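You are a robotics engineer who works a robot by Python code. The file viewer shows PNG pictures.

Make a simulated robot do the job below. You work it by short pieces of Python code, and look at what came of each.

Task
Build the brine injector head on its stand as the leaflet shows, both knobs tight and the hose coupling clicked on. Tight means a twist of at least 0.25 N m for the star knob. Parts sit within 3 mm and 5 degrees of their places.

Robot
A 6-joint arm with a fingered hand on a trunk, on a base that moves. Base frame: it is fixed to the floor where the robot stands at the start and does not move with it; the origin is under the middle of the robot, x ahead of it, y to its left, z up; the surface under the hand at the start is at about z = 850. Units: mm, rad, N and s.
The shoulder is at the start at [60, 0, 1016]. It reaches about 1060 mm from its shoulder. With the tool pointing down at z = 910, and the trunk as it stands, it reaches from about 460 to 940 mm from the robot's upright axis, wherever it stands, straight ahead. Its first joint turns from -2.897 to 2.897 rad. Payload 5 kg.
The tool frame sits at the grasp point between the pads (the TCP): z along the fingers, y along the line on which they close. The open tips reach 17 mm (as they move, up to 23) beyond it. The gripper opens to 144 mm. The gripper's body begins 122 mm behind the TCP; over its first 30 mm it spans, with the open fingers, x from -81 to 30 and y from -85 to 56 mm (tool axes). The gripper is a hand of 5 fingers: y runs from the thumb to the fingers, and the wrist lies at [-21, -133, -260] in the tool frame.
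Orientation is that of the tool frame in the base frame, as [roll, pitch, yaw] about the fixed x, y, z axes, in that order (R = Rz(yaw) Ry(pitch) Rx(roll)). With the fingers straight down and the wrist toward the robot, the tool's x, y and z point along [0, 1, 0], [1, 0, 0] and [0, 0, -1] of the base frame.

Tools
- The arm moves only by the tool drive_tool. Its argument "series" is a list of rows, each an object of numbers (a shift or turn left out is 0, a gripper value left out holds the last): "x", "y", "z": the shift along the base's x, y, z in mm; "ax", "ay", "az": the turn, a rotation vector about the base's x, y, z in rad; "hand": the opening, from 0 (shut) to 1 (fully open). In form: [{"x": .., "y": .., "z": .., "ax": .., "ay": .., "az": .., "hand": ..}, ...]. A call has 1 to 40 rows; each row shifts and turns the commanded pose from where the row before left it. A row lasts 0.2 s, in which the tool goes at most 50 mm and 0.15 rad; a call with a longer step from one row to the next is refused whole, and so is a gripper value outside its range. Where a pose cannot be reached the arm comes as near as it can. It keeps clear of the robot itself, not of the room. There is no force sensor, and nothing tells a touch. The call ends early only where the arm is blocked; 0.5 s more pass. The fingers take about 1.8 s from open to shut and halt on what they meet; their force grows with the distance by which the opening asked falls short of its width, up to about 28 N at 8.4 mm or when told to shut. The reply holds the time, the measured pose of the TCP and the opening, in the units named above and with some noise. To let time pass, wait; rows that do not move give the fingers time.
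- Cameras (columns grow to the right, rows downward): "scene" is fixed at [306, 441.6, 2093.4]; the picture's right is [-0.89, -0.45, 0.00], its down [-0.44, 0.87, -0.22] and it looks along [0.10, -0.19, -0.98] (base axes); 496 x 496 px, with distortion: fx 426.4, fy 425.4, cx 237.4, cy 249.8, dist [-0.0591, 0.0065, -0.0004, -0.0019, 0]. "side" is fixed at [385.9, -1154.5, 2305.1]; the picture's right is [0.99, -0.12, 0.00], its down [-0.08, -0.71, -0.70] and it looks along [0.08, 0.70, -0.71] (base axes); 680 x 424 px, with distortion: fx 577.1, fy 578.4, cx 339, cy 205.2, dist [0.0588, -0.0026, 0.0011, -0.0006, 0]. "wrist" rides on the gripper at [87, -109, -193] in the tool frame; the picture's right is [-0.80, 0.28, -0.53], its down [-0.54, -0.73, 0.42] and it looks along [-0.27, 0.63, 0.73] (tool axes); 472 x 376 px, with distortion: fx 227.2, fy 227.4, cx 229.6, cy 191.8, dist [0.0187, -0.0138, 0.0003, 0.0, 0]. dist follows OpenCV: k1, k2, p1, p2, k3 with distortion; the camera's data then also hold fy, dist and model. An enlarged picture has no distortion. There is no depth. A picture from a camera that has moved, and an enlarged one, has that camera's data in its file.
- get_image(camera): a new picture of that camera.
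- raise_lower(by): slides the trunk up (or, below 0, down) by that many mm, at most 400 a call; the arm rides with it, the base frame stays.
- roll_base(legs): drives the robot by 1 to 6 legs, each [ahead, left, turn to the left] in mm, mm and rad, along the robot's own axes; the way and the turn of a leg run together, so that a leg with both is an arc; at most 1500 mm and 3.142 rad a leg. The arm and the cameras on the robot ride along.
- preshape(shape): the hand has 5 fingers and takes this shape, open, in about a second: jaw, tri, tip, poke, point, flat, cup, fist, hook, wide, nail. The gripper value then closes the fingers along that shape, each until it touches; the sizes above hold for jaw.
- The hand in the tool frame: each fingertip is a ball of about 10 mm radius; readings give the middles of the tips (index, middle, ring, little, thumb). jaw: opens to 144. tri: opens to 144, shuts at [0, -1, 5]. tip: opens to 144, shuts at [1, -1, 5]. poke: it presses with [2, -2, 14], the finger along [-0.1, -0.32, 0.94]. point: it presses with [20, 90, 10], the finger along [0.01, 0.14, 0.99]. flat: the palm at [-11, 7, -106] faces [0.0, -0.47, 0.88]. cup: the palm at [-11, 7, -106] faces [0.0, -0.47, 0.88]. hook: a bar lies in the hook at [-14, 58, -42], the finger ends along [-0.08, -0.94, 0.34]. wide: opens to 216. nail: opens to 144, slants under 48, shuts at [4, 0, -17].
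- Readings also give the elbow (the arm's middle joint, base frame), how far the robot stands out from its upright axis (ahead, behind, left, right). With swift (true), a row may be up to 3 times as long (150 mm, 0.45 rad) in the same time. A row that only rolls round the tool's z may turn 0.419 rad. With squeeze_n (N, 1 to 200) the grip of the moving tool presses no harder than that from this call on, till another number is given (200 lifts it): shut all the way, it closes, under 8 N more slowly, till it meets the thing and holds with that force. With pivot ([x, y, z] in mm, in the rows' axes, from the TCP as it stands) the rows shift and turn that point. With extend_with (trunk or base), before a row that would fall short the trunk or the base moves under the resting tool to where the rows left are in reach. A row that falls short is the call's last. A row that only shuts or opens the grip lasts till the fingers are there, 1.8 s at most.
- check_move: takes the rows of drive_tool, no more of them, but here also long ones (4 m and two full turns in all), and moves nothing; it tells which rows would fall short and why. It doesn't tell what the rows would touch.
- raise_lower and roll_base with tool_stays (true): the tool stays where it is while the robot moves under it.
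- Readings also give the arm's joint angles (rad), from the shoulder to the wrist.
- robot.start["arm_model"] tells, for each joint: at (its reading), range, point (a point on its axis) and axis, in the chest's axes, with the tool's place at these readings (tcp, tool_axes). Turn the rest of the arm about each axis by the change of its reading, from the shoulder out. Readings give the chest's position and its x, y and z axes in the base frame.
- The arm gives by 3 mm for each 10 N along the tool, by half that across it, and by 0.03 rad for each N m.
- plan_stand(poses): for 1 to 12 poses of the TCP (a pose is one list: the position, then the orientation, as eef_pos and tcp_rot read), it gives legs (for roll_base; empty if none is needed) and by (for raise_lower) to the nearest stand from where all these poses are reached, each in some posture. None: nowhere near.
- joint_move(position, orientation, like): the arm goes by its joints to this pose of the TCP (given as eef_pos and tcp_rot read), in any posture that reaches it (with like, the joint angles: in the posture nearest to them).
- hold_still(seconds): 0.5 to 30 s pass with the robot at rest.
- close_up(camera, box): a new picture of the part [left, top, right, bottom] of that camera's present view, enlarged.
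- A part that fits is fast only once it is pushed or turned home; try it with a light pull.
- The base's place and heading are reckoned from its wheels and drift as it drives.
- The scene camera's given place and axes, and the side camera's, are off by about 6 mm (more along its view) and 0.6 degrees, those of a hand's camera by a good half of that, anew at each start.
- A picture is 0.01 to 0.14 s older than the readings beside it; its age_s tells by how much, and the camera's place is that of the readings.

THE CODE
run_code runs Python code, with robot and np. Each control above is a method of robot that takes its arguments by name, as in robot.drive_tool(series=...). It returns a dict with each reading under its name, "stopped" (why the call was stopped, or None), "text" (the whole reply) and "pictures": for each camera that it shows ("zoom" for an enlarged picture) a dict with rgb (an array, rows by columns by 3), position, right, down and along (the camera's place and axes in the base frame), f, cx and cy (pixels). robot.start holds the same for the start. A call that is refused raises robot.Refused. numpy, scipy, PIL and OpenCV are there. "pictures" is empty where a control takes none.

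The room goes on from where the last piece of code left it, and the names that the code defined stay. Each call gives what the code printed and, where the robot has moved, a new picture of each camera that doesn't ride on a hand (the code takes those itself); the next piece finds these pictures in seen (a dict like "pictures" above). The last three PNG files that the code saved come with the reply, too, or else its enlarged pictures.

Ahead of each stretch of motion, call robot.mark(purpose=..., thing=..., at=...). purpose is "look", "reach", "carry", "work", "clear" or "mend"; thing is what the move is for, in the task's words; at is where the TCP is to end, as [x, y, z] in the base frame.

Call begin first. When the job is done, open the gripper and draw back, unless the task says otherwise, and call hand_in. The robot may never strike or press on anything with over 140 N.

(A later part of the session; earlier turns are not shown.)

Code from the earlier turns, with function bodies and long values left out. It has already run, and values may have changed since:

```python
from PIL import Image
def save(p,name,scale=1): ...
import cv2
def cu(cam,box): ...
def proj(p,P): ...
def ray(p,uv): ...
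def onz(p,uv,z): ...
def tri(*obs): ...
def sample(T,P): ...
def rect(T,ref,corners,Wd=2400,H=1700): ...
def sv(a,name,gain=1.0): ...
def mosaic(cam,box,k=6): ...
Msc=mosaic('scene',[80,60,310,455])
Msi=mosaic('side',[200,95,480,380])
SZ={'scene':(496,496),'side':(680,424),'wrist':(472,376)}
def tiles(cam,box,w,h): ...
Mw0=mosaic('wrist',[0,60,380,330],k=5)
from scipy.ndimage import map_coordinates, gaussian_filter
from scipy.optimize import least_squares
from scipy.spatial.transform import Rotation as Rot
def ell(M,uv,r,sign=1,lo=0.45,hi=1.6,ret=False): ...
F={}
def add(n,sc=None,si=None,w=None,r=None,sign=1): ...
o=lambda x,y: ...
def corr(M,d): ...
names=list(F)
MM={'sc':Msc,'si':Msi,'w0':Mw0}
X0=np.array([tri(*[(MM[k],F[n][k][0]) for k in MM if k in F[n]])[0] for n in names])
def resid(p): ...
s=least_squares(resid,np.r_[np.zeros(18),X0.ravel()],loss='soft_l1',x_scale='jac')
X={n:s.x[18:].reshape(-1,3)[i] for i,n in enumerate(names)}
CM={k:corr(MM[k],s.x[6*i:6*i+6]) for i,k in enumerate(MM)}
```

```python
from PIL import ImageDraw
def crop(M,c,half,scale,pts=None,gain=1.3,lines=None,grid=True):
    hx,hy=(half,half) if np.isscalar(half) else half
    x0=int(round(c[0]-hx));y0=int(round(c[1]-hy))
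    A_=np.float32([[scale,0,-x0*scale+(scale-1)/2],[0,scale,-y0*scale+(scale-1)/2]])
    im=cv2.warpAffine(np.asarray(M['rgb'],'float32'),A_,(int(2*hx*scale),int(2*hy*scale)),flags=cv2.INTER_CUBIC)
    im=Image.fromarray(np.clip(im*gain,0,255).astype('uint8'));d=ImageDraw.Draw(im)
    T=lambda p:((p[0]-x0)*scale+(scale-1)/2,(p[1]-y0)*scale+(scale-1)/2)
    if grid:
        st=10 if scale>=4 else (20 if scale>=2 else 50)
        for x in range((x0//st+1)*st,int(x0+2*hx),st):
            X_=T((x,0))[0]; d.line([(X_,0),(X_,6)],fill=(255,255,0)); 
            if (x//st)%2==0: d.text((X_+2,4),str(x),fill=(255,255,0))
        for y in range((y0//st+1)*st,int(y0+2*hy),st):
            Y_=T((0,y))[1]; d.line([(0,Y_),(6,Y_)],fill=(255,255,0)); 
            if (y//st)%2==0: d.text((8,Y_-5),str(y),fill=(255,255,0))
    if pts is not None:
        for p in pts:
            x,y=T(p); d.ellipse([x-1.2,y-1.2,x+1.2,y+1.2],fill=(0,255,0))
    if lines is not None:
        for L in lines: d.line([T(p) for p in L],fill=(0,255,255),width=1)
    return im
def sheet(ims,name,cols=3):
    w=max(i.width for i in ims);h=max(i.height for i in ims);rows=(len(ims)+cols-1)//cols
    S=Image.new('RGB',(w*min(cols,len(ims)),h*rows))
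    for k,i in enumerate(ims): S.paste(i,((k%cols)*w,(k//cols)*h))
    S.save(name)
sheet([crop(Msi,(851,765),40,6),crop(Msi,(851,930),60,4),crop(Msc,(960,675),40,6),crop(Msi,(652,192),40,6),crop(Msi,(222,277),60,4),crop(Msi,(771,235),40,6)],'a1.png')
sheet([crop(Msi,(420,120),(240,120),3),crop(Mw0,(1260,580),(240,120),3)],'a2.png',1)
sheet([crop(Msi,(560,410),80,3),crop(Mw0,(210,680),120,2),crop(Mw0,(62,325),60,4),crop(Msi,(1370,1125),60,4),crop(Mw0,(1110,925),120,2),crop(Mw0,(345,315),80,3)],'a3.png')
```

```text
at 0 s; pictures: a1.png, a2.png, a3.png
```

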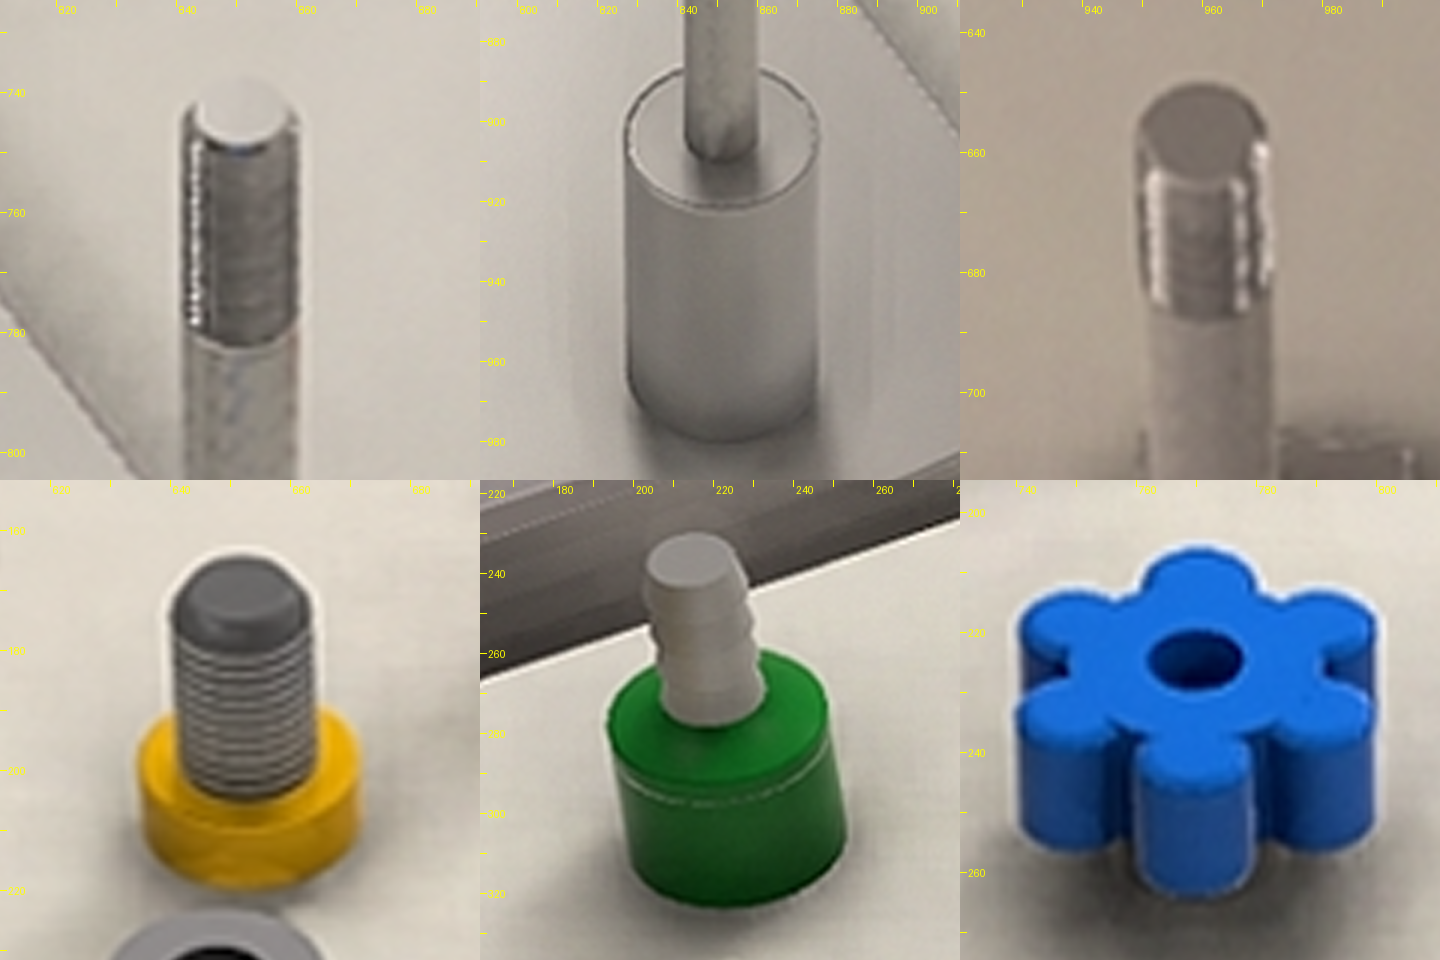

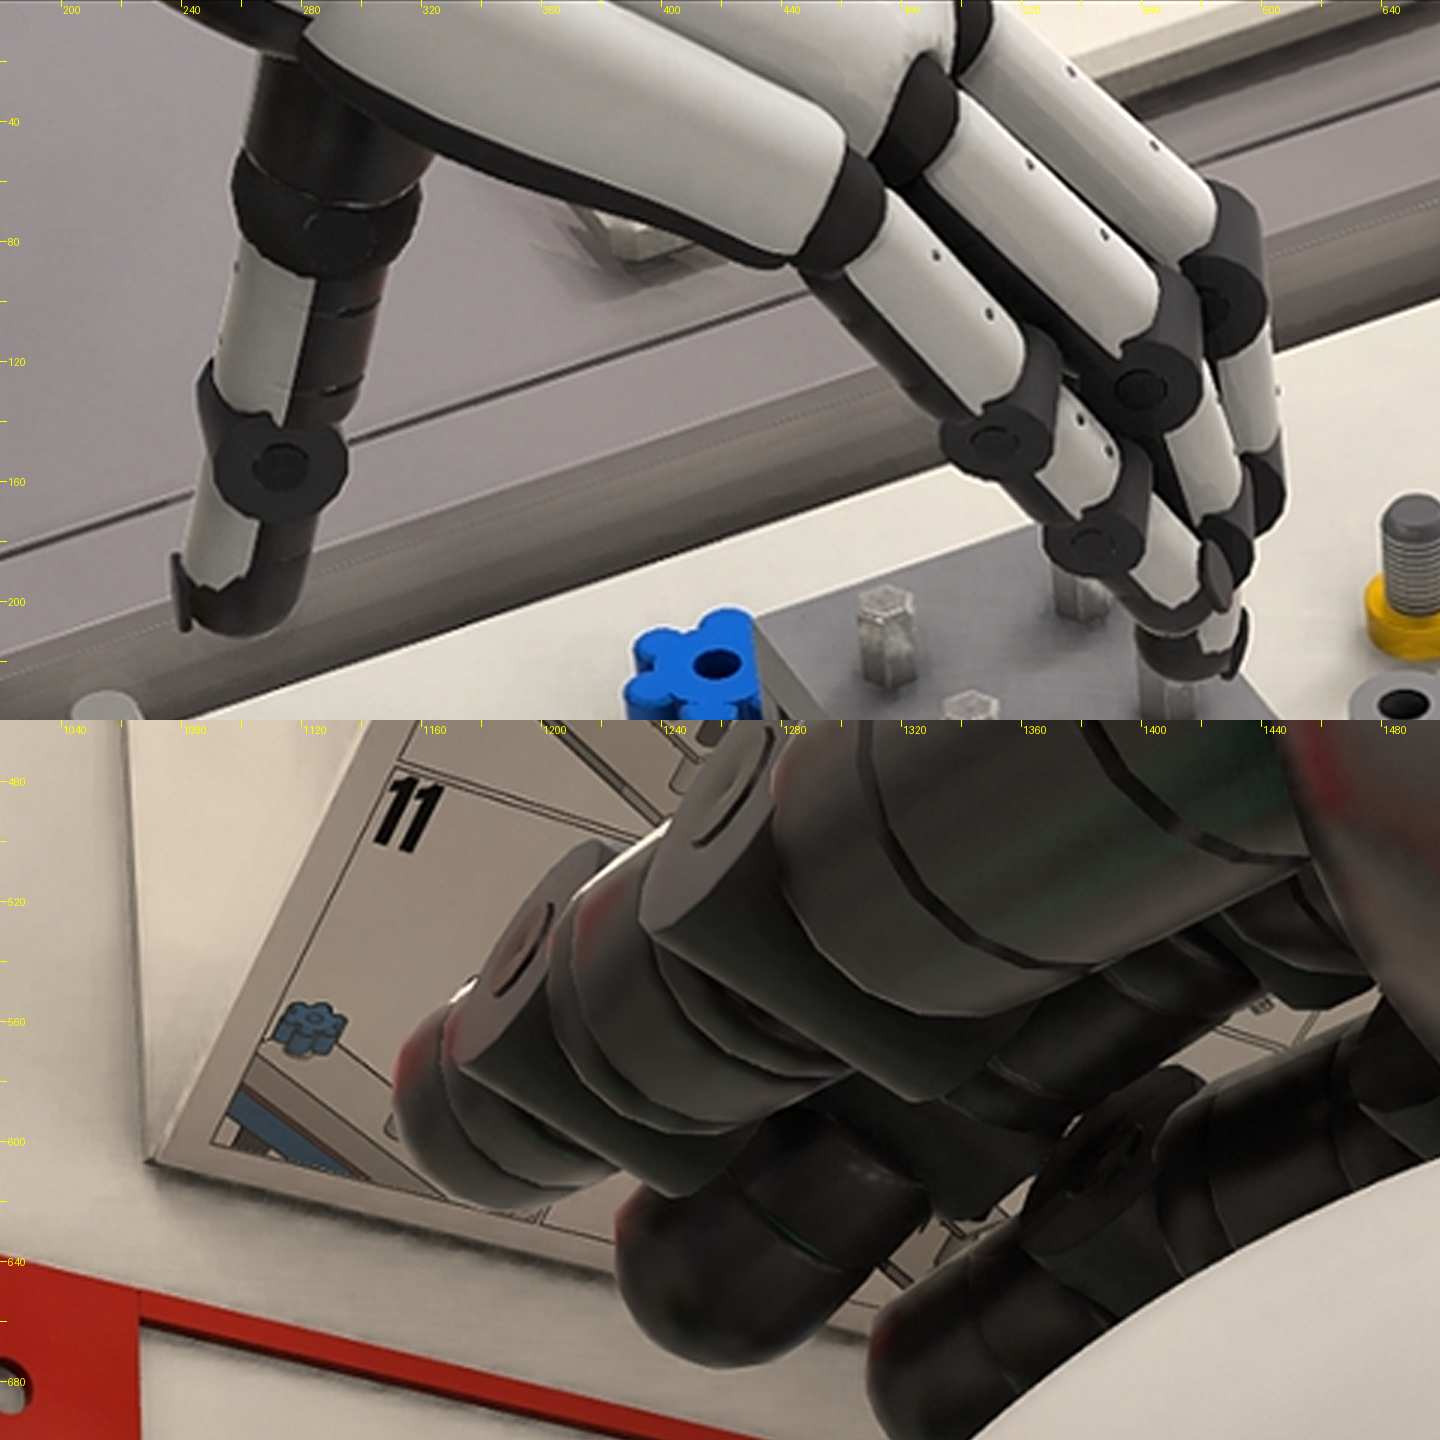

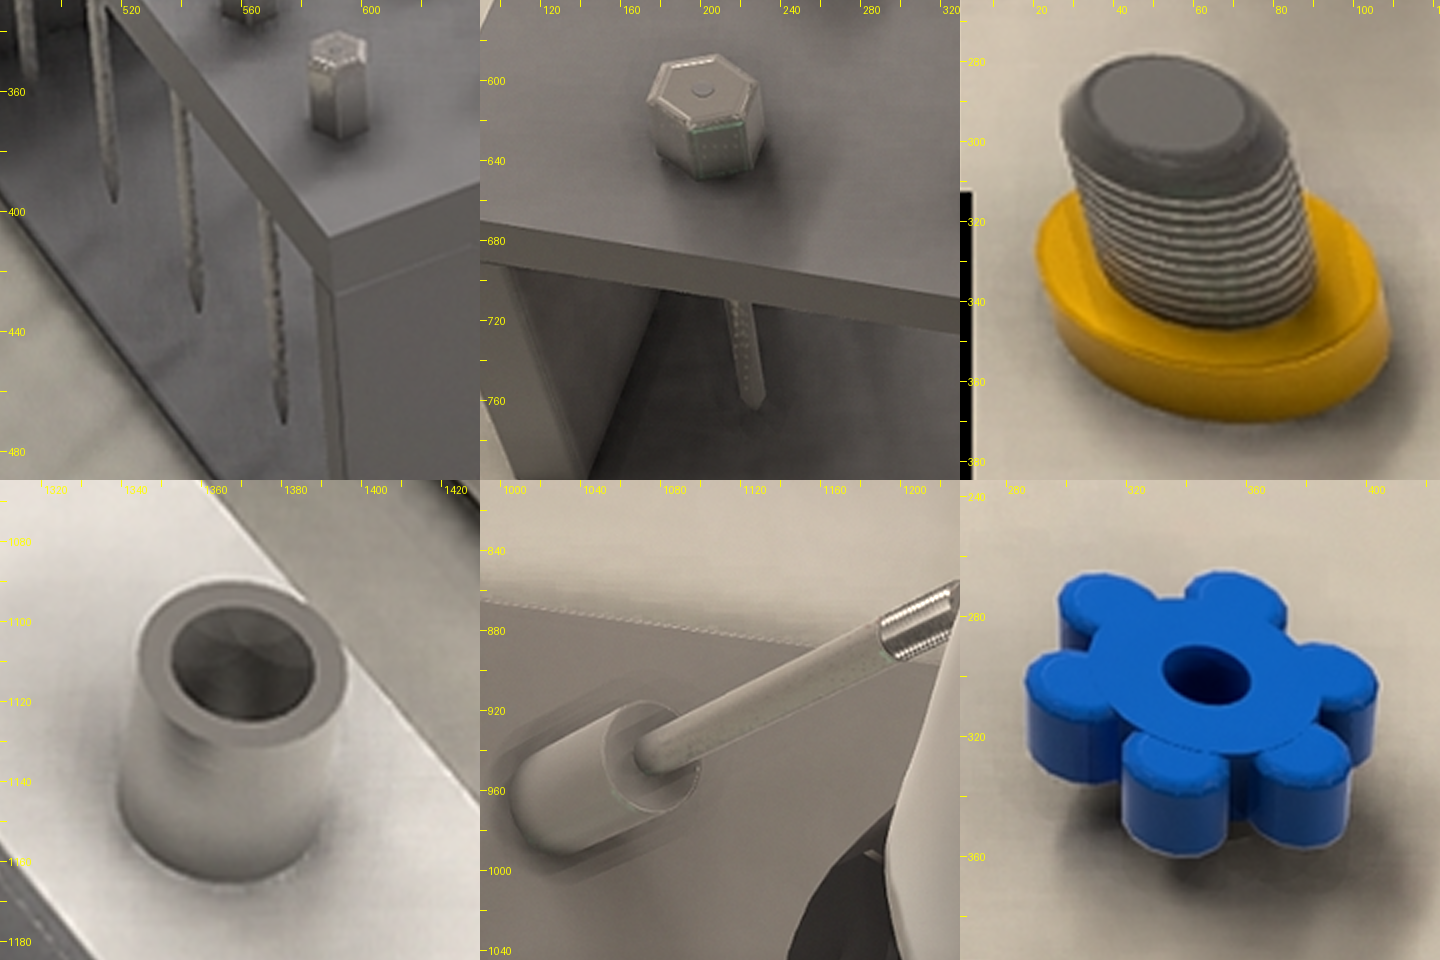

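```python
sc,si,w0=CM['sc'],CM['si'],CM['w0']
def onvert(p,uv,xy):
    o,d=ray(p,uv); t=((np.array(xy[:2])-o[:2])@d[:2])/(d[:2]@d[:2]); P=o+t*d; return P[2],np.linalg.norm(P[:2]-xy[:2])
np.set_printoptions(precision=2,suppress=True,linewidth=150)
print('postR',tri((sc,(960.2,657)),(si,(851.2,743))))
print('collarR',tri((sc,(963.5,763)),(si,(850.9,903.3))))
print('collarL',tri((w0,(1076,943)),(si,(659,647))))
print('rack top',[tri((sc,a),(si,b))[0] for a,b in [(o(833,229),(589.5,408)),(o(653,216),(709,364))]],[tri((sc,a),(w0,b))[0] for a,b in [(o(792,755),(50,664)),(o(603,740),(153,437))]])
print('needle tip',tri((si,(574,471)),(w0,(679,827))),onvert(si,(574,471),X['Nn0']),onvert(w0,(228,764),X['Nn4']),onvert(si,(545.5,433.5),X['Nn1']))
print('plate',[onz(sc,o(*a),858.8) for a in [(926,295),(1040,271),(1152,835),(1034,859)]])
print('gasket',[onz(sc,a,855.9) for a in [(601,744),(707,750),(663,1244),(552,1237),(604,836),(687,840),(659,1144),(573,1140)]])
print('base',tri((sc,(874,738)),(si,(957,962))),tri((sc,(1065,750)),(si,(797,1030))))
print('blue bottom',onvert(si,(994,1638),onz(si,(992,1609),889)),'white bottom',onvert(si,(1473,1386),onz(si,(1476,1356),890)))
print('strainer top',tri((si,(651.8,169.5)),(w0,(53.5,290.5))))
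print('coupling top',tri((sc,o(1023,1040)),(si,(214.5,236.5))))
for n,P in [('table',onz(sc,o(0,1076),853)),('table',onz(sc,o(1260,1165),853)),('edge',onz(sc,o(1280,700),853)),('edge',onz(sc,(1357,100),853))]: print(n,P)
print('leaflet',tri((sc,(11,968)),(si,(1253,187)))[0],tri((sc,(503,1129)),(si,(1015,617)))[0],tri((sc,(567,365)),(si,(1460,1100)))[0])
AM=robot.start['arm_model']
def fk(q,full=False):
    R=np.eye(3);t=np.zeros(3);pts=[]
    for i in range(7):
        a=np.array(AM['axis'][i],float);p=np.array(AM['point'][i],float)
        pts.append(R@p+t)
        if i==2: continue
        Ri=Rot.from_rotvec(a/np.linalg.norm(a)*(q[i]-AM['at'][i])).as_matrix()
        t=t+R@(p-Ri@p);R=R@Ri
    P=R@np.array(AM['tcp'])+t; Rt=R@np.array(AM['tool_axes']).T
    return (P,Rt,np.array(pts)) if full else (P,Rt)
LO=np.array([r[0] for r in AM['range']]);HI=np.array([r[1] for r in AM['range']]);J=[0,1,3,4,5,6]
def ik(P,R,q0,chest=1015.5):
    def res(x):
        q=np.zeros(7);q[J]=x;p,r=fk(q)
        return np.r_[p+[0,1,chest]-P,200*Rot.from_matrix(r@R.T).as_rotvec()]
    s=least_squares(res,np.clip(np.array(q0)[J],LO[J]+1e-3,HI[J]-1e-3),bounds=(LO[J],HI[J]),max_nfev=60)
    q=np.zeros(7);q[J]=s.x;return q,np.linalg.norm(s.fun)
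def Rdown(phi):  # tool y at azimuth phi (deg), z straight down
    a=np.radians(phi); y=np.array([np.cos(a),np.sin(a),0]);z=np.array([0,0,-1.]);return np.c_[np.cross(y,z),y,z]
q0=np.array(AM['at'])
for n,P,phi in [('plate',(277,466,865),37.8),('standhi',(489,135,1055),22.7),('standlo',(489,135,920),22.7),('blue',(522,-242,880),22.7),('white',(771,-138,880),22.7),('gasket',(638,198,860),22.7),('SB',(542,758,895),40),('SA',(472,624,895),110),('needle',(425,412,1090),22.7),('needlehi',(489,135,1100),22.7),('cpl',(194,646,880),60)]:
    q,e=ik(np.array(P,float),Rdown(phi),q0);print(n,q,round(e,1))
```

```text
postR (array([ 532.08,   33.49, 1036.7 ]), [0.0015852791034372384, 0.0015852791037098304])
collarR (array([531.67,  34.08, 912.29]), [0.07891227743421013, 0.07891227743398523])
collarL (array([446.67, 236.47, 913.  ]), [0.3331517735057209, 0.3331517735058089])
rack top [array([421.02, 378.07, 972.97]), array([494.04, 408.51, 973.03])] [array([335.66, 581.01, 971.09]), array([409.14, 611.44, 972.69])]
needle tip (array([410.31, 412.1 , 894.65]), [1.1969816510373752, 1.1969816510373623]) (np.float64(894.0181358970356), np.float64(16.46876666715288)) (np.float64(858.8580657314587), np.float64(0.08456458161430817)) (np.float64(893.1947511053704), np.float64(16.096983695974316))
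plate [array([378.35, 379.07, 858.8 ]), array([334.64, 344.27, 858.8 ]), array([174.85, 551.03, 858.8 ]), array([218.4 , 584.72, 858.8 ])]
gasket [array([714.38,  88.71, 855.9 ]), array([663.79,  67.15, 855.9 ]), array([561.27, 305.95, 855.9 ]), array([612.03, 327.49, 855.9 ]), array([689.02, 132.11, 855.9 ]), array([649.92, 114.99, 855.9 ]), array([587.05, 262.18, 855.9 ]), array([626.39, 279.61, 855.9 ])]
base (array([587.91,  25.93, 865.05]), [0.29806919569982504, 0.2980691956996997]) (array([497.14, -11.16, 866.98]), [0.23218405546530727, 0.23218405546520324])
blue bottom (np.float64(863.0383197519839), np.float64(1.6170358216422438)) white bottom (np.float64(864.8375624537539), np.float64(1.742607727581371))
strainer top (array([481.3 , 714.7 , 885.72]), [0.1035192104549644, 0.10351921045487054])
coupling top (array([193.61, 647.27, 910.59]), [0.027850611995835738, 0.027850611995932136])
table [594.42 880.19 853.  ]
table [ 70.09 655.74 853.  ]
edge [147.1  471.13 853.  ]
edge [ 523.63 -427.88  853.  ]
leaflet [ 796.82  353.68 1115.69] [660.89 290.56 857.27] [834.96 -92.53 857.03]
plate [-1.24  0.04  0.    2.25 -1.02  0.51  1.2 ] 0.0
standhi [-0.2  -0.36  0.    2.14 -0.05  0.86 -0.51] 0.0
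standlo [-0.2  -0.24  0.    2.38  0.2   0.44 -0.56] 0.0
blue [ 0.73  0.22  0.    1.99  0.58  0.96 -1.94] 0.0
white [ 0.34  0.64  0.    1.36  0.42  0.86 -1.35] 0.0
gasket [-0.27  0.28  0.    1.96  0.21  0.31 -0.46] 0.0
SB [-1.03  1.28  0.    0.21 -0.56  1.2   0.06] 5.6
SA [-0.81  0.84  0.    0.99  0.3   1.28 -1.71] 0.0
needle [-0.94 -0.08  0.    1.8  -0.69  1.04  0.43] 0.0
needlehi [-0.2  -0.37  0.    2.03 -0.11  0.99 -0.52] 0.0
cpl [-1.41  0.36  0.    1.79 -0.66  0.5   0.66] 0.0
at 0 s; pictures: none, as the robot has not moved
```

```python
def rpy2R(r): return Rot.from_euler('xyz',r).as_matrix()
LOG=[]
ST=dict(P=np.array(robot.start['eef_pos'],float),R=rpy2R(robot.start['tcp_rot']),h=1.0,r=robot.start)
def report(r,quiet=False):
    ST['r']=r; P=np.array(r['eef_pos']);R=rpy2R(r['tcp_rot'])
    ST['mP'],ST['mR']=P,R
    LOG.append(dict(t=r['t'],P=P,R=R,cP=ST['P'].copy(),cR=ST['R'].copy(),q=r['joint angles'],chest=r['chest position'],w=r['width'],tips=r['fingertips']))
    if not quiet:
        print('t',r['t'],'stopped',r['stopped'],'P',P,'err',P-ST['P'],'rot err mrad',1000*Rot.from_matrix(R@ST['R'].T).as_rotvec(),'w',r['width'])
        print('  tips',r['fingertips'],'q',r['joint angles'],'chest',r['chest position'])
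def rows_for(wps,v=40,w=0.12,ease=True,start=None):
    P,R,h=start or (ST['P'],ST['R'],ST['h']); rows=[]
    for k,wp in enumerate(wps):
        P1=np.array(wp.get('P',P),float);R1=wp.get('R',R);h1=wp.get('h',h)
        rv=Rot.from_matrix(R1@R.T).as_rotvec() if 'rv' not in wp else np.array(wp['rv'],float)
        if 'rv' in wp: R1=Rot.from_rotvec(rv).as_matrix()@R
        vv=wp.get('v',v);ww=wp.get('w',w)
        n=wp.get('n') or max(1,int(np.ceil(max(np.linalg.norm(P1-P)/vv,np.linalg.norm(rv)/ww)-1e-9)))
        fr=np.ones(n)
        if ease and n>=3 and 'n' not in wp:
            if k==len(wps)-1: fr=np.r_[fr,0.4]
            if k==0: fr=np.r_[0.5,fr]
        fr=fr/fr.sum();c=0
        for f in fr:
            c+=f;d=(P1-P)*f;a=rv*f
            rows.append(dict(x=float(d[0]),y=float(d[1]),z=float(d[2]),ax=float(a[0]),ay=float(a[1]),az=float(a[2]),hand=float(np.clip(h+(h1-h)*c,0,1))))
        P,R,h=P1,R1,h1
    return rows,(P,R,h)
def go(wps,v=40,w=0.12,quiet=False,check=True,**kw):
    rows,(P,R,h)=rows_for(wps,v,w)
    assert len(rows)<=40,len(rows)
    if check:
        c=robot.check_move(series=rows); 
        if not quiet: print('check:',c['text'][:300])
        if not all_ok(c): print(c); raise Exception('check failed')
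    r=robot.drive_tool(series=rows,**kw)
    ST.update(P=P,R=R,h=h); report(r,quiet); 
    if r['stopped']: print(r['text'])
    return r
uS=(np.array([446.67,236.47])-[531.8,33.9]);print(np.linalg.norm(uS));
Pc=(X['PB0']+X['PB1'])/2; dP=X['PB1']-X['PB0']; phiP=np.degrees(np.arctan2(dP[1],dP[0]))-90; print(Pc,phiP)
wps=[dict(P=[Pc[0]-4,Pc[1]-3,1010],R=Rdown(phiP),h=0.55)]
rows,_=rows_for(wps); c=robot.check_move(series=rows); print(c)
```

```text
219.73102147853405
[276.79 465.68 858.81] 37.81433907208432
{'stopped': None, 'text': 'every row is in reach\nfingertips at the last pose, as now bent (base frame): [[332.0, 517.0, 1005.0], [348.0, 498.0, 1004.0], [363.0, 480.0, 1010.0], [374.0, 461.0, 1036.0], [208.0, 409.0, 1007.0]]', 'every row is in reach': '', 'fingertips at the last pose, as now bent (base frame)': [[332.0, 517.0, 1005.0], [348.0, 498.0, 1004.0], [363.0, 480.0, 1010.0], [374.0, 461.0, 1036.0], [208.0, 409.0, 1007.0]], 'pictures': {}}
at 0 s; pictures: scene, side
```

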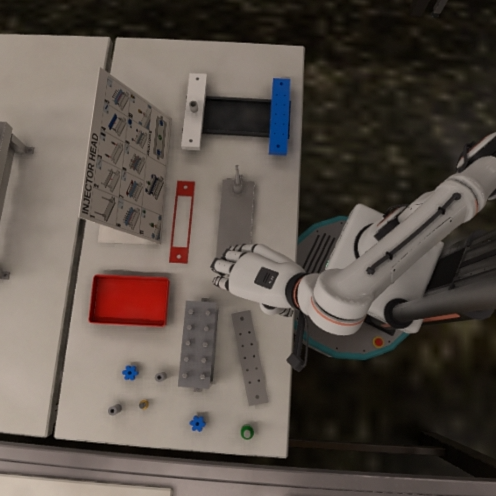

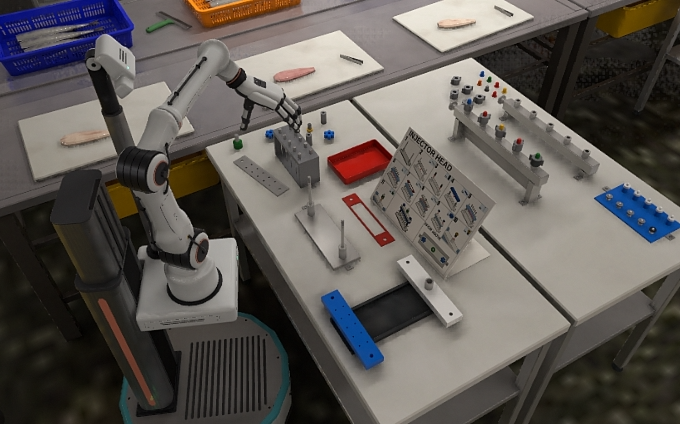

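```python
def all_ok(c): return c['text'].startswith('every row is in reach')
robot.mark(purpose='reach',thing='grey stripper plate',at=[float(Pc[0]),float(Pc[1]),875.])
r=robot.preshape(shape='tri'); report(r)
r=go([dict(P=[Pc[0],Pc[1],985],R=Rdown(phiP),h=0.53)])
print(r['text'])
Mw1=mosaic('wrist',[0,40,400,376],k=4); sv(Mw1['rgb'],'a1.png',1.4)
z=cu('side',[190,70,340,200]);save(z,'a2.png',2)
```

```text
t 0.9 stopped None P [ 335.3  339.2 1177.1] err [0.1 0.2 0. ] rot err mrad [0. 0. 0.] w 142.3
  tips [[11.7, 80.2, 5.4], [-12.7, 81.3, 5.8], [-36.0, -10.3, -75.7], [-52.8, -13.1, -79.4], [-0.7, -83.3, 3.3]] q [-1.148, -0.278, 0.0, 1.773, -1.094, 1.66, 0.681] chest [-0.3, 1.0, 1015.5]
check: every row is in reach
fingertips at the last pose, as now bent (base frame): [[334.0, 523.0, 980.0], [350.0, 503.0, 979.0], [291.0, 429.0, 1061.0], [298.0, 414.0, 1065.0], [211.0, 413.0, 982.0]]
t 3.8 stopped None P [276.3 463.1 987.7] err [-0.49 -2.58  2.7 ] rot err mrad [-2.46  6.44 -1.77] w 75.1
  tips [[12.4, 47.7, 5.0], [-13.6, 48.2, 4.6], [-35.4, -10.2, -79.6], [-51.9, -11.5, -88.0], [-0.1, -49.3, 3.9]] q [-1.241, -0.133, 0.0, 2.103, -0.75, 0.801, 0.712] chest [-0.3, 1.3, 1015.5]
t: 3.8
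eef_pos: [276.3, 463.1, 987.7]
tcp_rot: [-3.135, -0.002, 2.229]
width: 75.1
shape: tri
fingertips: [[12.4, 47.7, 5.0], [-13.6, 48.2, 4.6], [-35.4, -10.2, -79.6], [-51.9, -11.5, -88.0], [-0.1, -49.3, 3.9]]
joint angles: [-1.241, -0.133, 0.0, 2.103, -0.75, 0.801, 0.712]
elbow: [57.9, -8.1, 1371.8]
joints allow a turn about the tool's z of: [3.491, -0.349]
trunk travel left (down, up): [-425.0, 165.0]
robot x, y, heading: [-1.9, 0.8, -0.003]
stands out: [367.0, 319.0, 534.0, 319.0]
chest position: [-0.3, 1.3, 1015.5]
chest axes: [[1.0, 0.0, 0.0], [0.0, 1.0, -0.0013], [0.0, 0.0013, 1.0]]
at 4 s; pictures: scene, side, a1.png, a2.png
```

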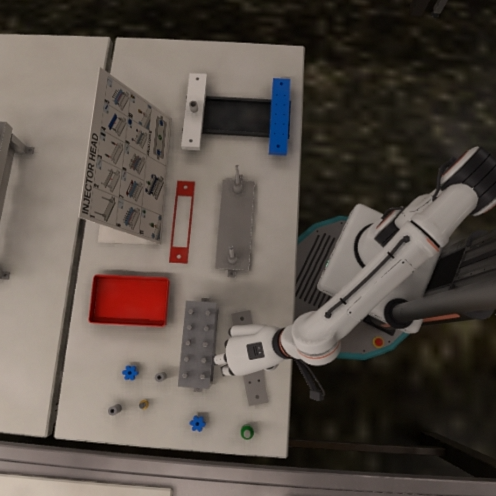

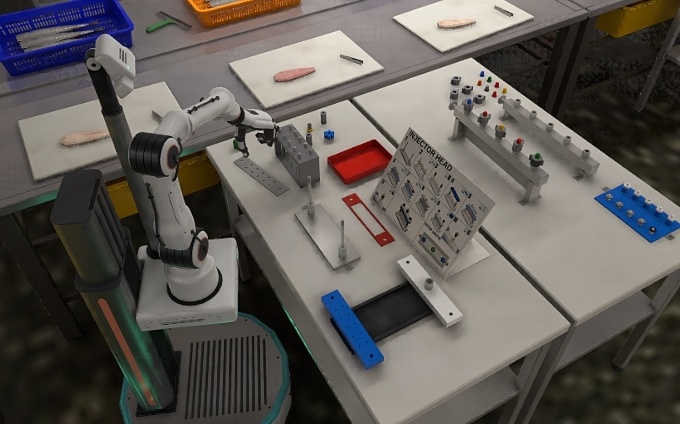

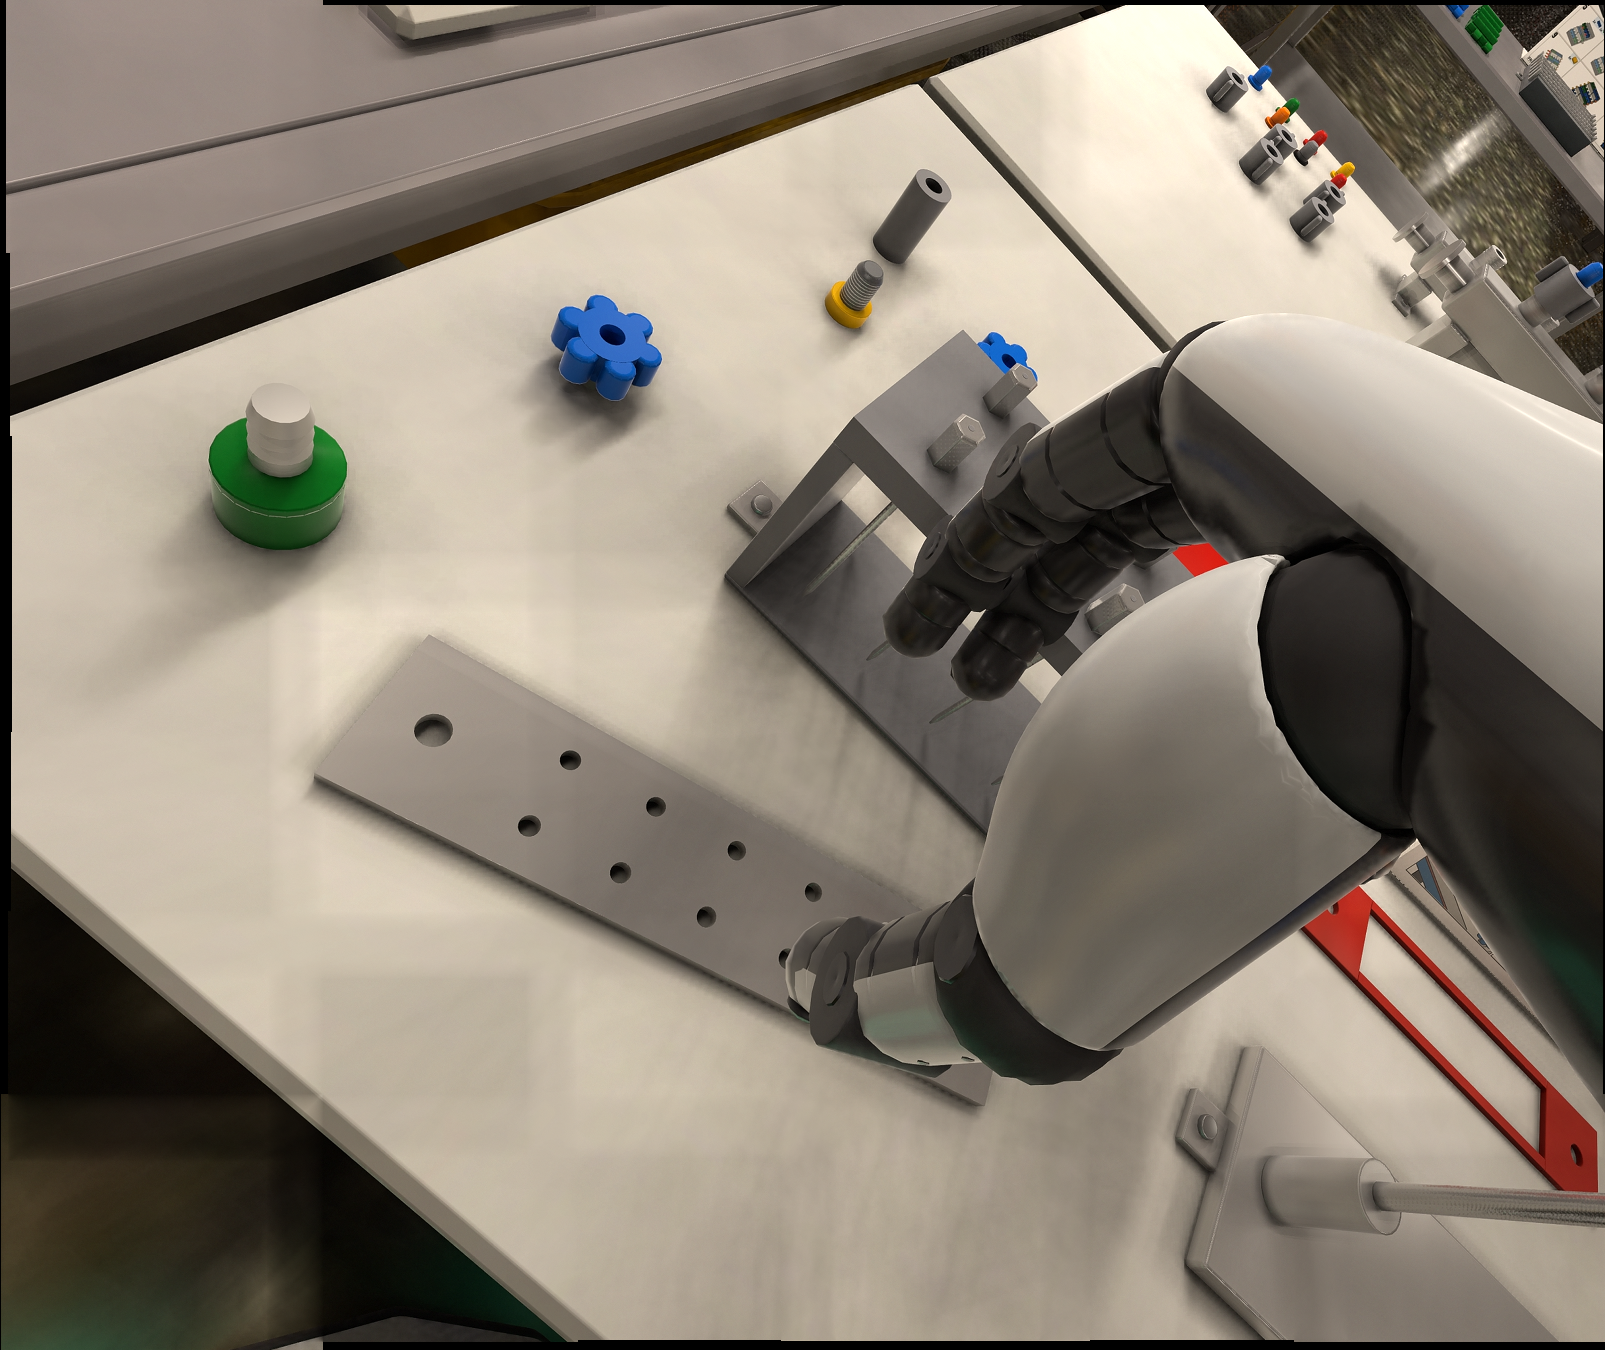

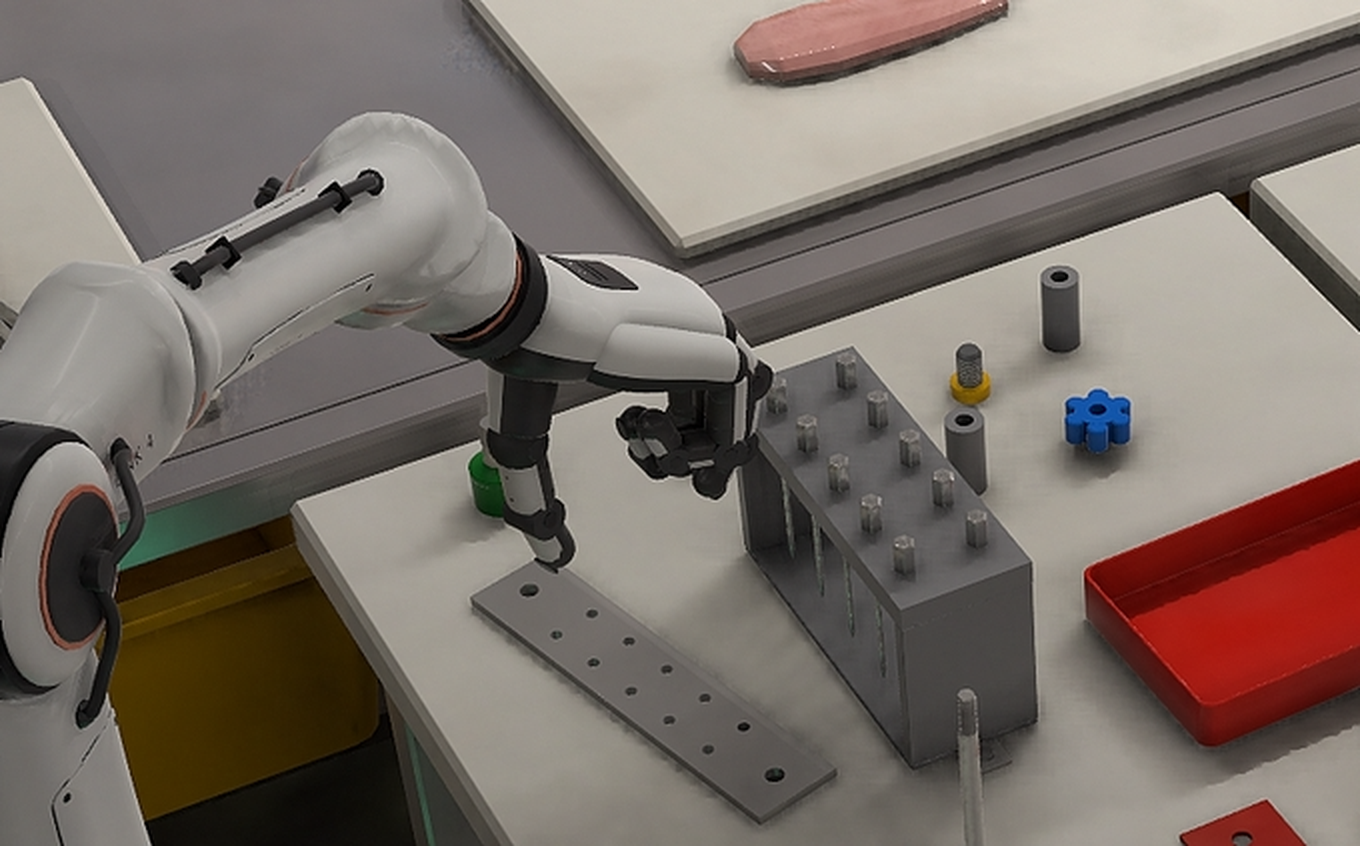

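```python
Msc1=mosaic('scene',[205,155,262,285]); 
sheet([crop(Msc1,(Msc1['rgb'].shape[1]/2,200),(240,200),2),crop(Msc1,(Msc1['rgb'].shape[1]/2,600),(240,200),2)],'a1.png',2)
def addobs(key,M,n,uv,r=None,sign=1,sig=1.0):
    if r:
        c,ax,e=ell(M,uv,r,sign,ret=True)
        if np.linalg.norm(c-uv)>1.5 or e>0.3: print('?',n,key,uv,c.round(1),ax.round(1),round(e,2))
        if np.linalg.norm(c-uv)<3: F.setdefault(n,{})[key]=(c,0.3); return
    F.setdefault(n,{})[key]=(np.array(uv,float),sig)
for n,uv,r_ in [('PB1',(433,730),17),('Pf4',(570,760),10),('Pf3',(656,806),10),('Pf2',(736,850),9),('Pf1',(813,891),9),('Pn4',(529,825),11),('Pn3',(620,872),10),('Pn2',(706,916),10),('KB',(612,335),12),('SB',(934,185),9)]: addobs('w1',Mw1,n,uv,r_)
addobs('w1',Mw1,'G1',(1576,1155),8,0)
addobs('w1',Mw1,'boltL',(1209,1127),sig=1.5);addobs('w1',Mw1,'Nn4',(970,428),sig=1.5);addobs('w1',Mw1,'Nf4',(1025,375),sig=1.5)
MM['w1']=Mw1
WV={'w0':dict(P=np.array(robot.start['eef_pos']),R=rpy2R(robot.start['tcp_rot'])),'w1':dict(P=ST['mP'],R=ST['mR'])}
for k in WV:
    M=MM[k];R=WV[k]['R'];print(k,R.T@(M['position']-WV[k]['P']),(R.T@np.c_[M['right'],M['down'],M['along']]).T.round(4).tolist())
```

```text
w0 [  85.34 -110.07 -193.14] [[-0.797, 0.2831, -0.5334], [-0.5416, -0.7258, 0.4243], [-0.2671, 0.6271, 0.7317]]
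w1 [  88.76 -109.02 -192.11] [[-0.7967, 0.2834, -0.534], [-0.5423, -0.7252, 0.4241], [-0.267, 0.6274, 0.7314]]
at 4 s; pictures: a1.png
```

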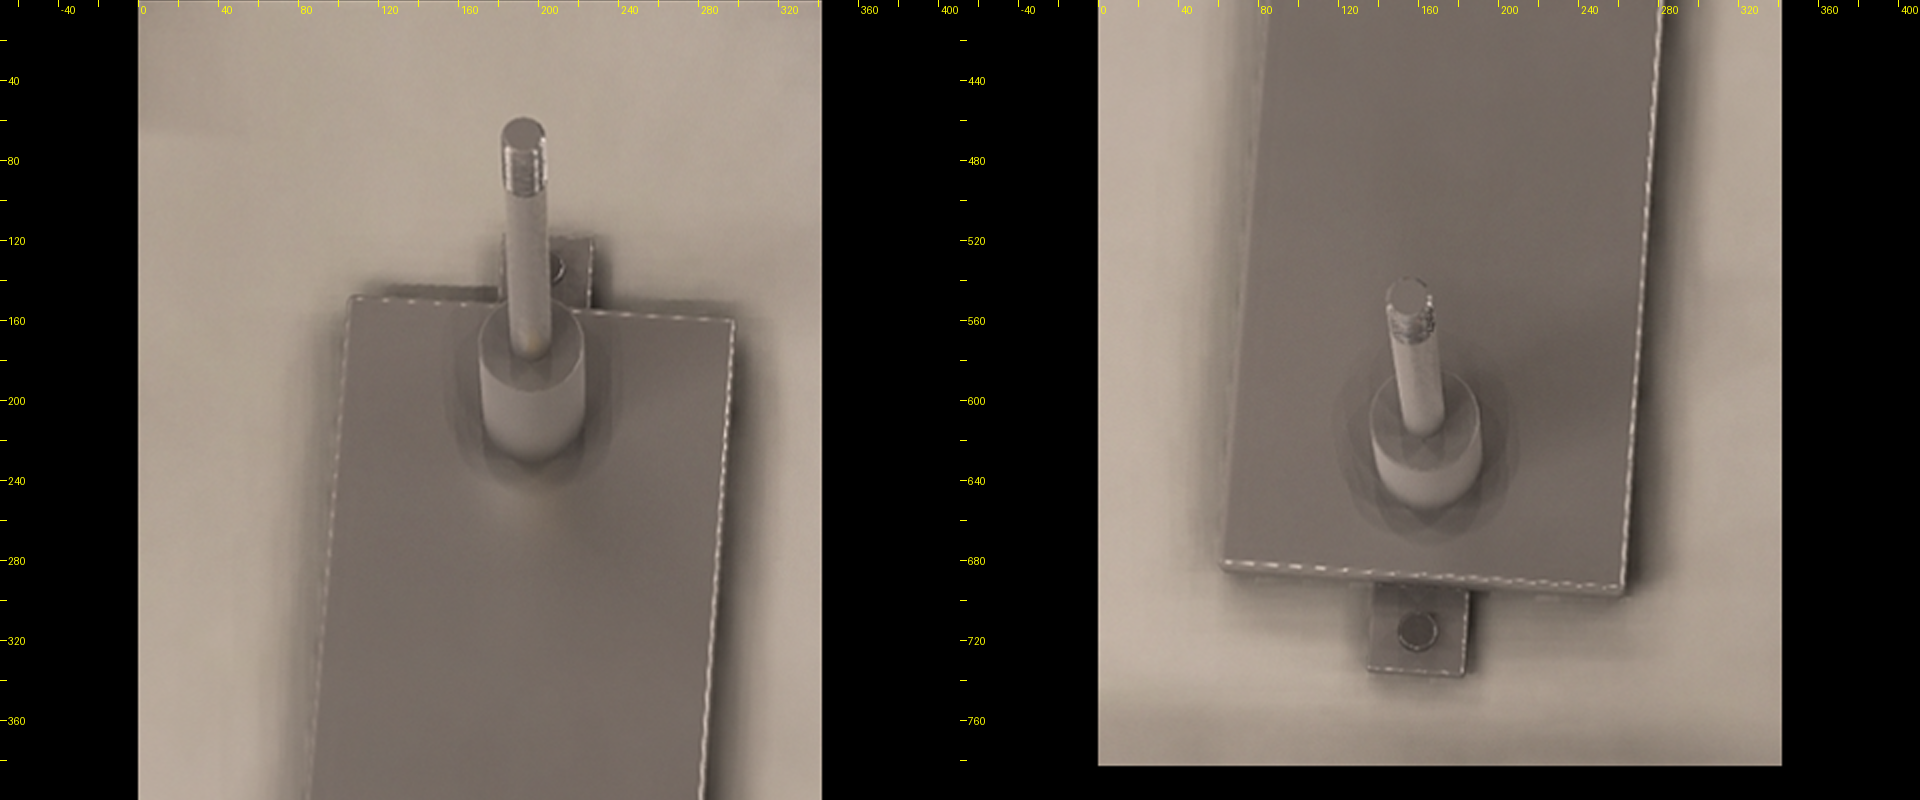

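```python
def toM(M,uv,Mref): return np.array([(uv[0]-M['cx'])/M['f']*Mref['f']+Mref['cx'],(uv[1]-M['cy'])/M['f']*Mref['f']+Mref['cy']])
sheet([crop(Msc1,(155,555),25,9),crop(Msc1,(192,75),25,9),crop(Msi,(651,495),25,9)],'a1.png')
F['boltL']['sc']=(toM(Msc1,(159.5,715.2),Msc),0.6)
F['postR']={'sc':(np.array((960.2,657)),0.6),'si':(np.array((851.2,743)),0.6)}
F['postL']={'sc':(toM(Msc1,(155,547.5),Msc),0.6),'si':(np.array((650.5,486.5)),0.8)}
F['str']={'si':(np.array((651.8,169.5)),0.6),'w0':(np.array((53.5,290.5)),0.6),'w1':(np.array((871,269.5)),1.5)}
F['cpl']={'sc':(np.array(o(1023,1040)),1),'si':(np.array((214.5,236.5)),0.6),'w1':(np.array((279,403)),1.5)}
F.pop('LTL',None); F['Wp']={'sc':(np.array((696,277)),1.),'si':(np.array((1370.5,1110.5)),1.)}
def bundle(verbose=True):
    global X,CM,CD
    names=[n for n in F if sum(k in F[n] for k in MM)>=2]
    X0=np.array([tri(*[(MM[k],F[n][k][0]) for k in MM if k in F[n]])[0] for n in names]); nc=6*len(MM)
    groups=[['PB0','PB1']+['Pf%d'%i for i in range(5)]+['Pn%d'%i for i in range(5)],['G0','G1'],['B0','B1']+['Bf%d'%i for i in range(5)]+['Bn%d'%i for i in range(5)],['W0','W1'],['SA','SB'],['KA','KB'],['postL','postR']]
    IDX={k:[j for j,n in enumerate(names) if k in F[n]] for k in MM}
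    UV={k:np.array([F[names[j]][k][0] for j in IDX[k]]) for k in MM};SG={k:np.array([F[names[j]][k][1] for j in IDX[k]])[:,None] for k in MM}
    def resid(p):
        out=[];Xp=p[nc:-6].reshape(-1,3);he=p[-6:]
        out+=[he[:3]/2.0,he[3:]/0.004]
        for i,k in enumerate(MM):
            d=p[6*i:6*i+6];cam=corr(MM[k],d)
            if k[0]=='w':
                R=WV[k]['R']; out+=[(d[:3]-R@he[:3])/0.8,(d[3:]-R@he[3:])/0.0015]
            else: out+=[d[:3]/5,d[3:]/0.007]
            out.append(((proj(cam,Xp[IDX[k]])-UV[k])/SG[k]).ravel())
        for g in groups:
            z=Xp[[names.index(n) for n in g],2]; out.append((z-z.mean())/0.05)
        for a,b in [('PB0','PB1'),('B0','B1'),('W0','W1'),('G0','G1')]:
            out.append([(np.linalg.norm(Xp[names.index(a)]-Xp[names.index(b)])-220)/0.3])
        return np.concatenate(out)
    s=least_squares(resid,np.r_[np.zeros(nc),X0.ravel(),np.zeros(6)],loss='soft_l1',x_scale='jac')
    X={n:s.x[nc:-6].reshape(-1,3)[i] for i,n in enumerate(names)}
    CD={k:s.x[6*i:6*i+6] for i,k in enumerate(MM)};CM={k:corr(MM[k],CD[k]) for k in MM}; CD['he']=s.x[-6:]
    print('rms',np.sqrt(np.mean(s.fun**2)),'he',s.x[-6:]*[1,1,1,1e3,1e3,1e3])
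    for k in MM:
        d=CD[k]
        if k[0]=='w':
            R=WV[k]['R'];print(k,'tool-frame corr',R.T@d[:3],1e3*R.T@d[3:],'cam in reading frame',R.T@(CM[k]['position']-WV[k]['P']))
        else: print(k,d*[1,1,1,1e3,1e3,1e3])
bundle()
for n in ['PB0','PB1','G0','G1','B0','B1','W0','W1','postL','postR','SA','SB','KA','KB','str','cpl','Nn0','Nf4']: print(n,X[n],[np.round(proj(CM[k],X[n])[0]-F[n][k][0],1).tolist() for k in MM if k in F[n]])
print(np.linalg.norm(X['postL']-X['postR']))
```

```text
rms 0.4462003701036288 he [-2.4  -3.94  0.11  1.95 -1.15  4.45]
sc [ -0.21   4.43   0.38   1.99 -11.21   5.4 ]
si [0.55 3.31 0.38 3.03 6.1  0.33]
w0 tool-frame corr [-2.2  -4.24  0.78] [ 2.56 -1.84  4.56] cam in reading frame [  83.14 -114.31 -192.36]
w1 tool-frame corr [-2.89 -3.96 -0.51] [ 1.61 -0.64  4.76] cam in reading frame [  85.87 -112.98 -192.62]
PB0 [340.89 377.73 859.12] [[-0.0, 0.2], [-0.1, 0.0], [0.1, -0.0]]
PB1 [205.76 551.42 859.12] [[0.0, -0.1], [0.1, 0.0], [-0.1, -0.0]]
G0 [591.16 298.55 856.27] [[-0.1, 0.2], [-0.3, 0.4], [0.3, -0.3]]
G1 [677.83  96.39 856.27] [[-0.3, -0.2], [-0.5, 0.1], [-0.0, -0.0]]
B0 [ 476.48 -140.79  889.25] [[0.1, -0.0], [0.0, -0.1], [0.2, -0.1]]
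B1 [ 561.58 -343.77  889.25] [[0.1, -0.0], [0.1, -0.2], [-0.0, 0.1]]
W0 [725.63 -36.02 890.38] [[0.1, 0.1], [0.1, 0.0]]
W1 [ 810.69 -238.95  890.38] [[-0.0, -0.0], [-0.1, -0.0]]
postL [ 444.1   235.73 1036.74] [[0.0, 0.0], [0.1, 0.1]]
postR [ 528.8    33.19 1036.74] [[-0.0, -0.0], [-0.0, -0.0]]
SA [467.77 622.64 903.25] [[0.2, 0.1], [0.1, -0.1], [0.1, -0.1]]
SB [537.96 757.19 903.26] [[-0.0, 0.0], [0.2, -0.1], [-0.1, 0.2], [0.1, 0.0]]
KA [550.19 653.24 879.34] [[-0.1, -0.1], [-0.0, -0.0], [-0.1, 0.1]]
KB [319.86 686.3  879.33] [[0.1, -0.1], [0.1, -0.2], [-0.0, -0.0]]
str [477.38 713.76 885.84] [[0.3, -0.0], [-0.1, 0.3], [1.9, -0.7]]
cpl [189.93 645.84 910.72] [[0.1, -0.0], [-0.1, 0.2], [0.4, -0.9]]
Nn0 [422.12 410.91 989.31] [[-0.5, -1.2], [-0.5, -0.2], [-0.5, 0.2]]
Nf4 [400.79 576.09 990.51] [[0.8, -0.8], [-0.1, -1.9], [-1.4, 0.8]]
219.53385344246894
at 4 s; pictures: a1.png
```

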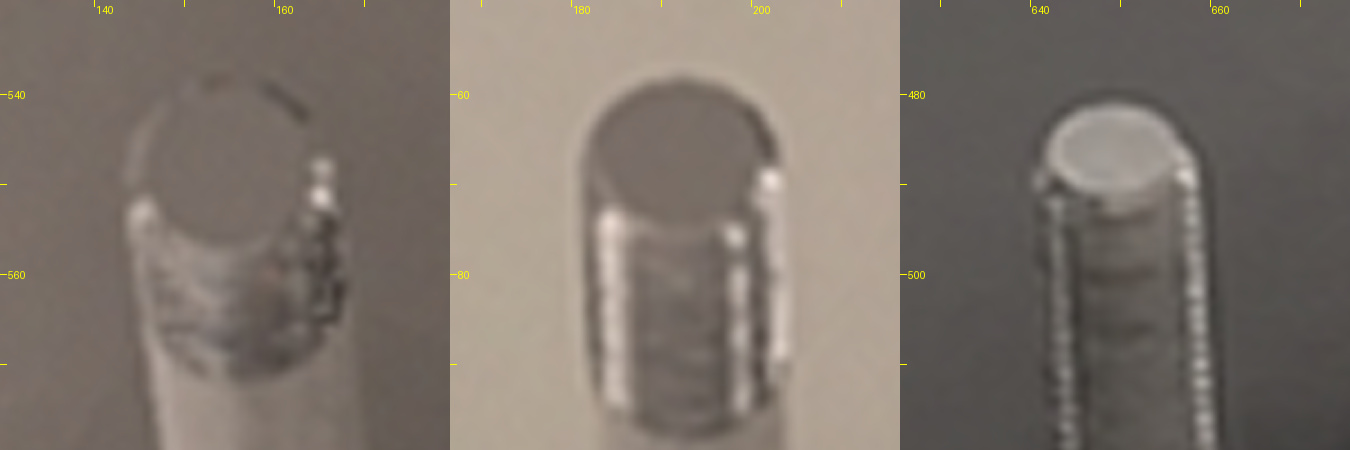

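```python
F['postL']['si']=(np.array((649.3,486.2)),0.6)
Msi1=mosaic('side',[225,105,338,175])
def circ(p,C,r,n=40):
    d=np.array(C)-p['position'];d/=np.linalg.norm(d);a=np.cross(d,[0.3,0.2,1]);a/=np.linalg.norm(a);b=np.cross(d,a)
    t=np.linspace(0,2*np.pi,n); return proj(p,C+r*(np.outer(np.cos(t),a)+np.outer(np.sin(t),b)))
def tipview(p,P,R,tips,i,half=30,scale=6,gain=1.5,r=10):
    C=P+R@np.array(tips[i]); return crop(p,proj(p,C)[0],half,scale,pts=circ(p,C,r),gain=gain)
t0_=robot.start['fingertips'];t1_=ST['r']['fingertips']
P0,R0=WV['w0']['P'],WV['w0']['R'];P1,R1=WV['w1']['P'],WV['w1']['R']
si1=corr(Msi1,CD['si'])
ims=[tipview(CM['si'],P0,R0,t0_,4),tipview(CM['si'],P0,R0,t0_,2),tipview(CM['sc'],P0,R0,t0_,4,45,4),tipview(CM['sc'],P0,R0,t0_,0,45,4),tipview(si1,P1,R1,t1_,4),tipview(si1,P1,R1,t1_,1),
 tipview(CM['w0'],P0,R0,t0_,0,60,3,2.5),tipview(CM['w0'],P0,R0,t0_,1,60,3,2.5),tipview(CM['w0'],P0,R0,t0_,2,60,3,2.5),tipview(CM['w1'],P1,R1,t1_,0,60,3,2.5),tipview(CM['w1'],P1,R1,t1_,1,60,3,2.5),tipview(CM['w1'],P1,R1,t1_,4,60,3,2.)]
sheet(ims,'a1.png',4)
```

```text
at 4 s; pictures: a1.png
```

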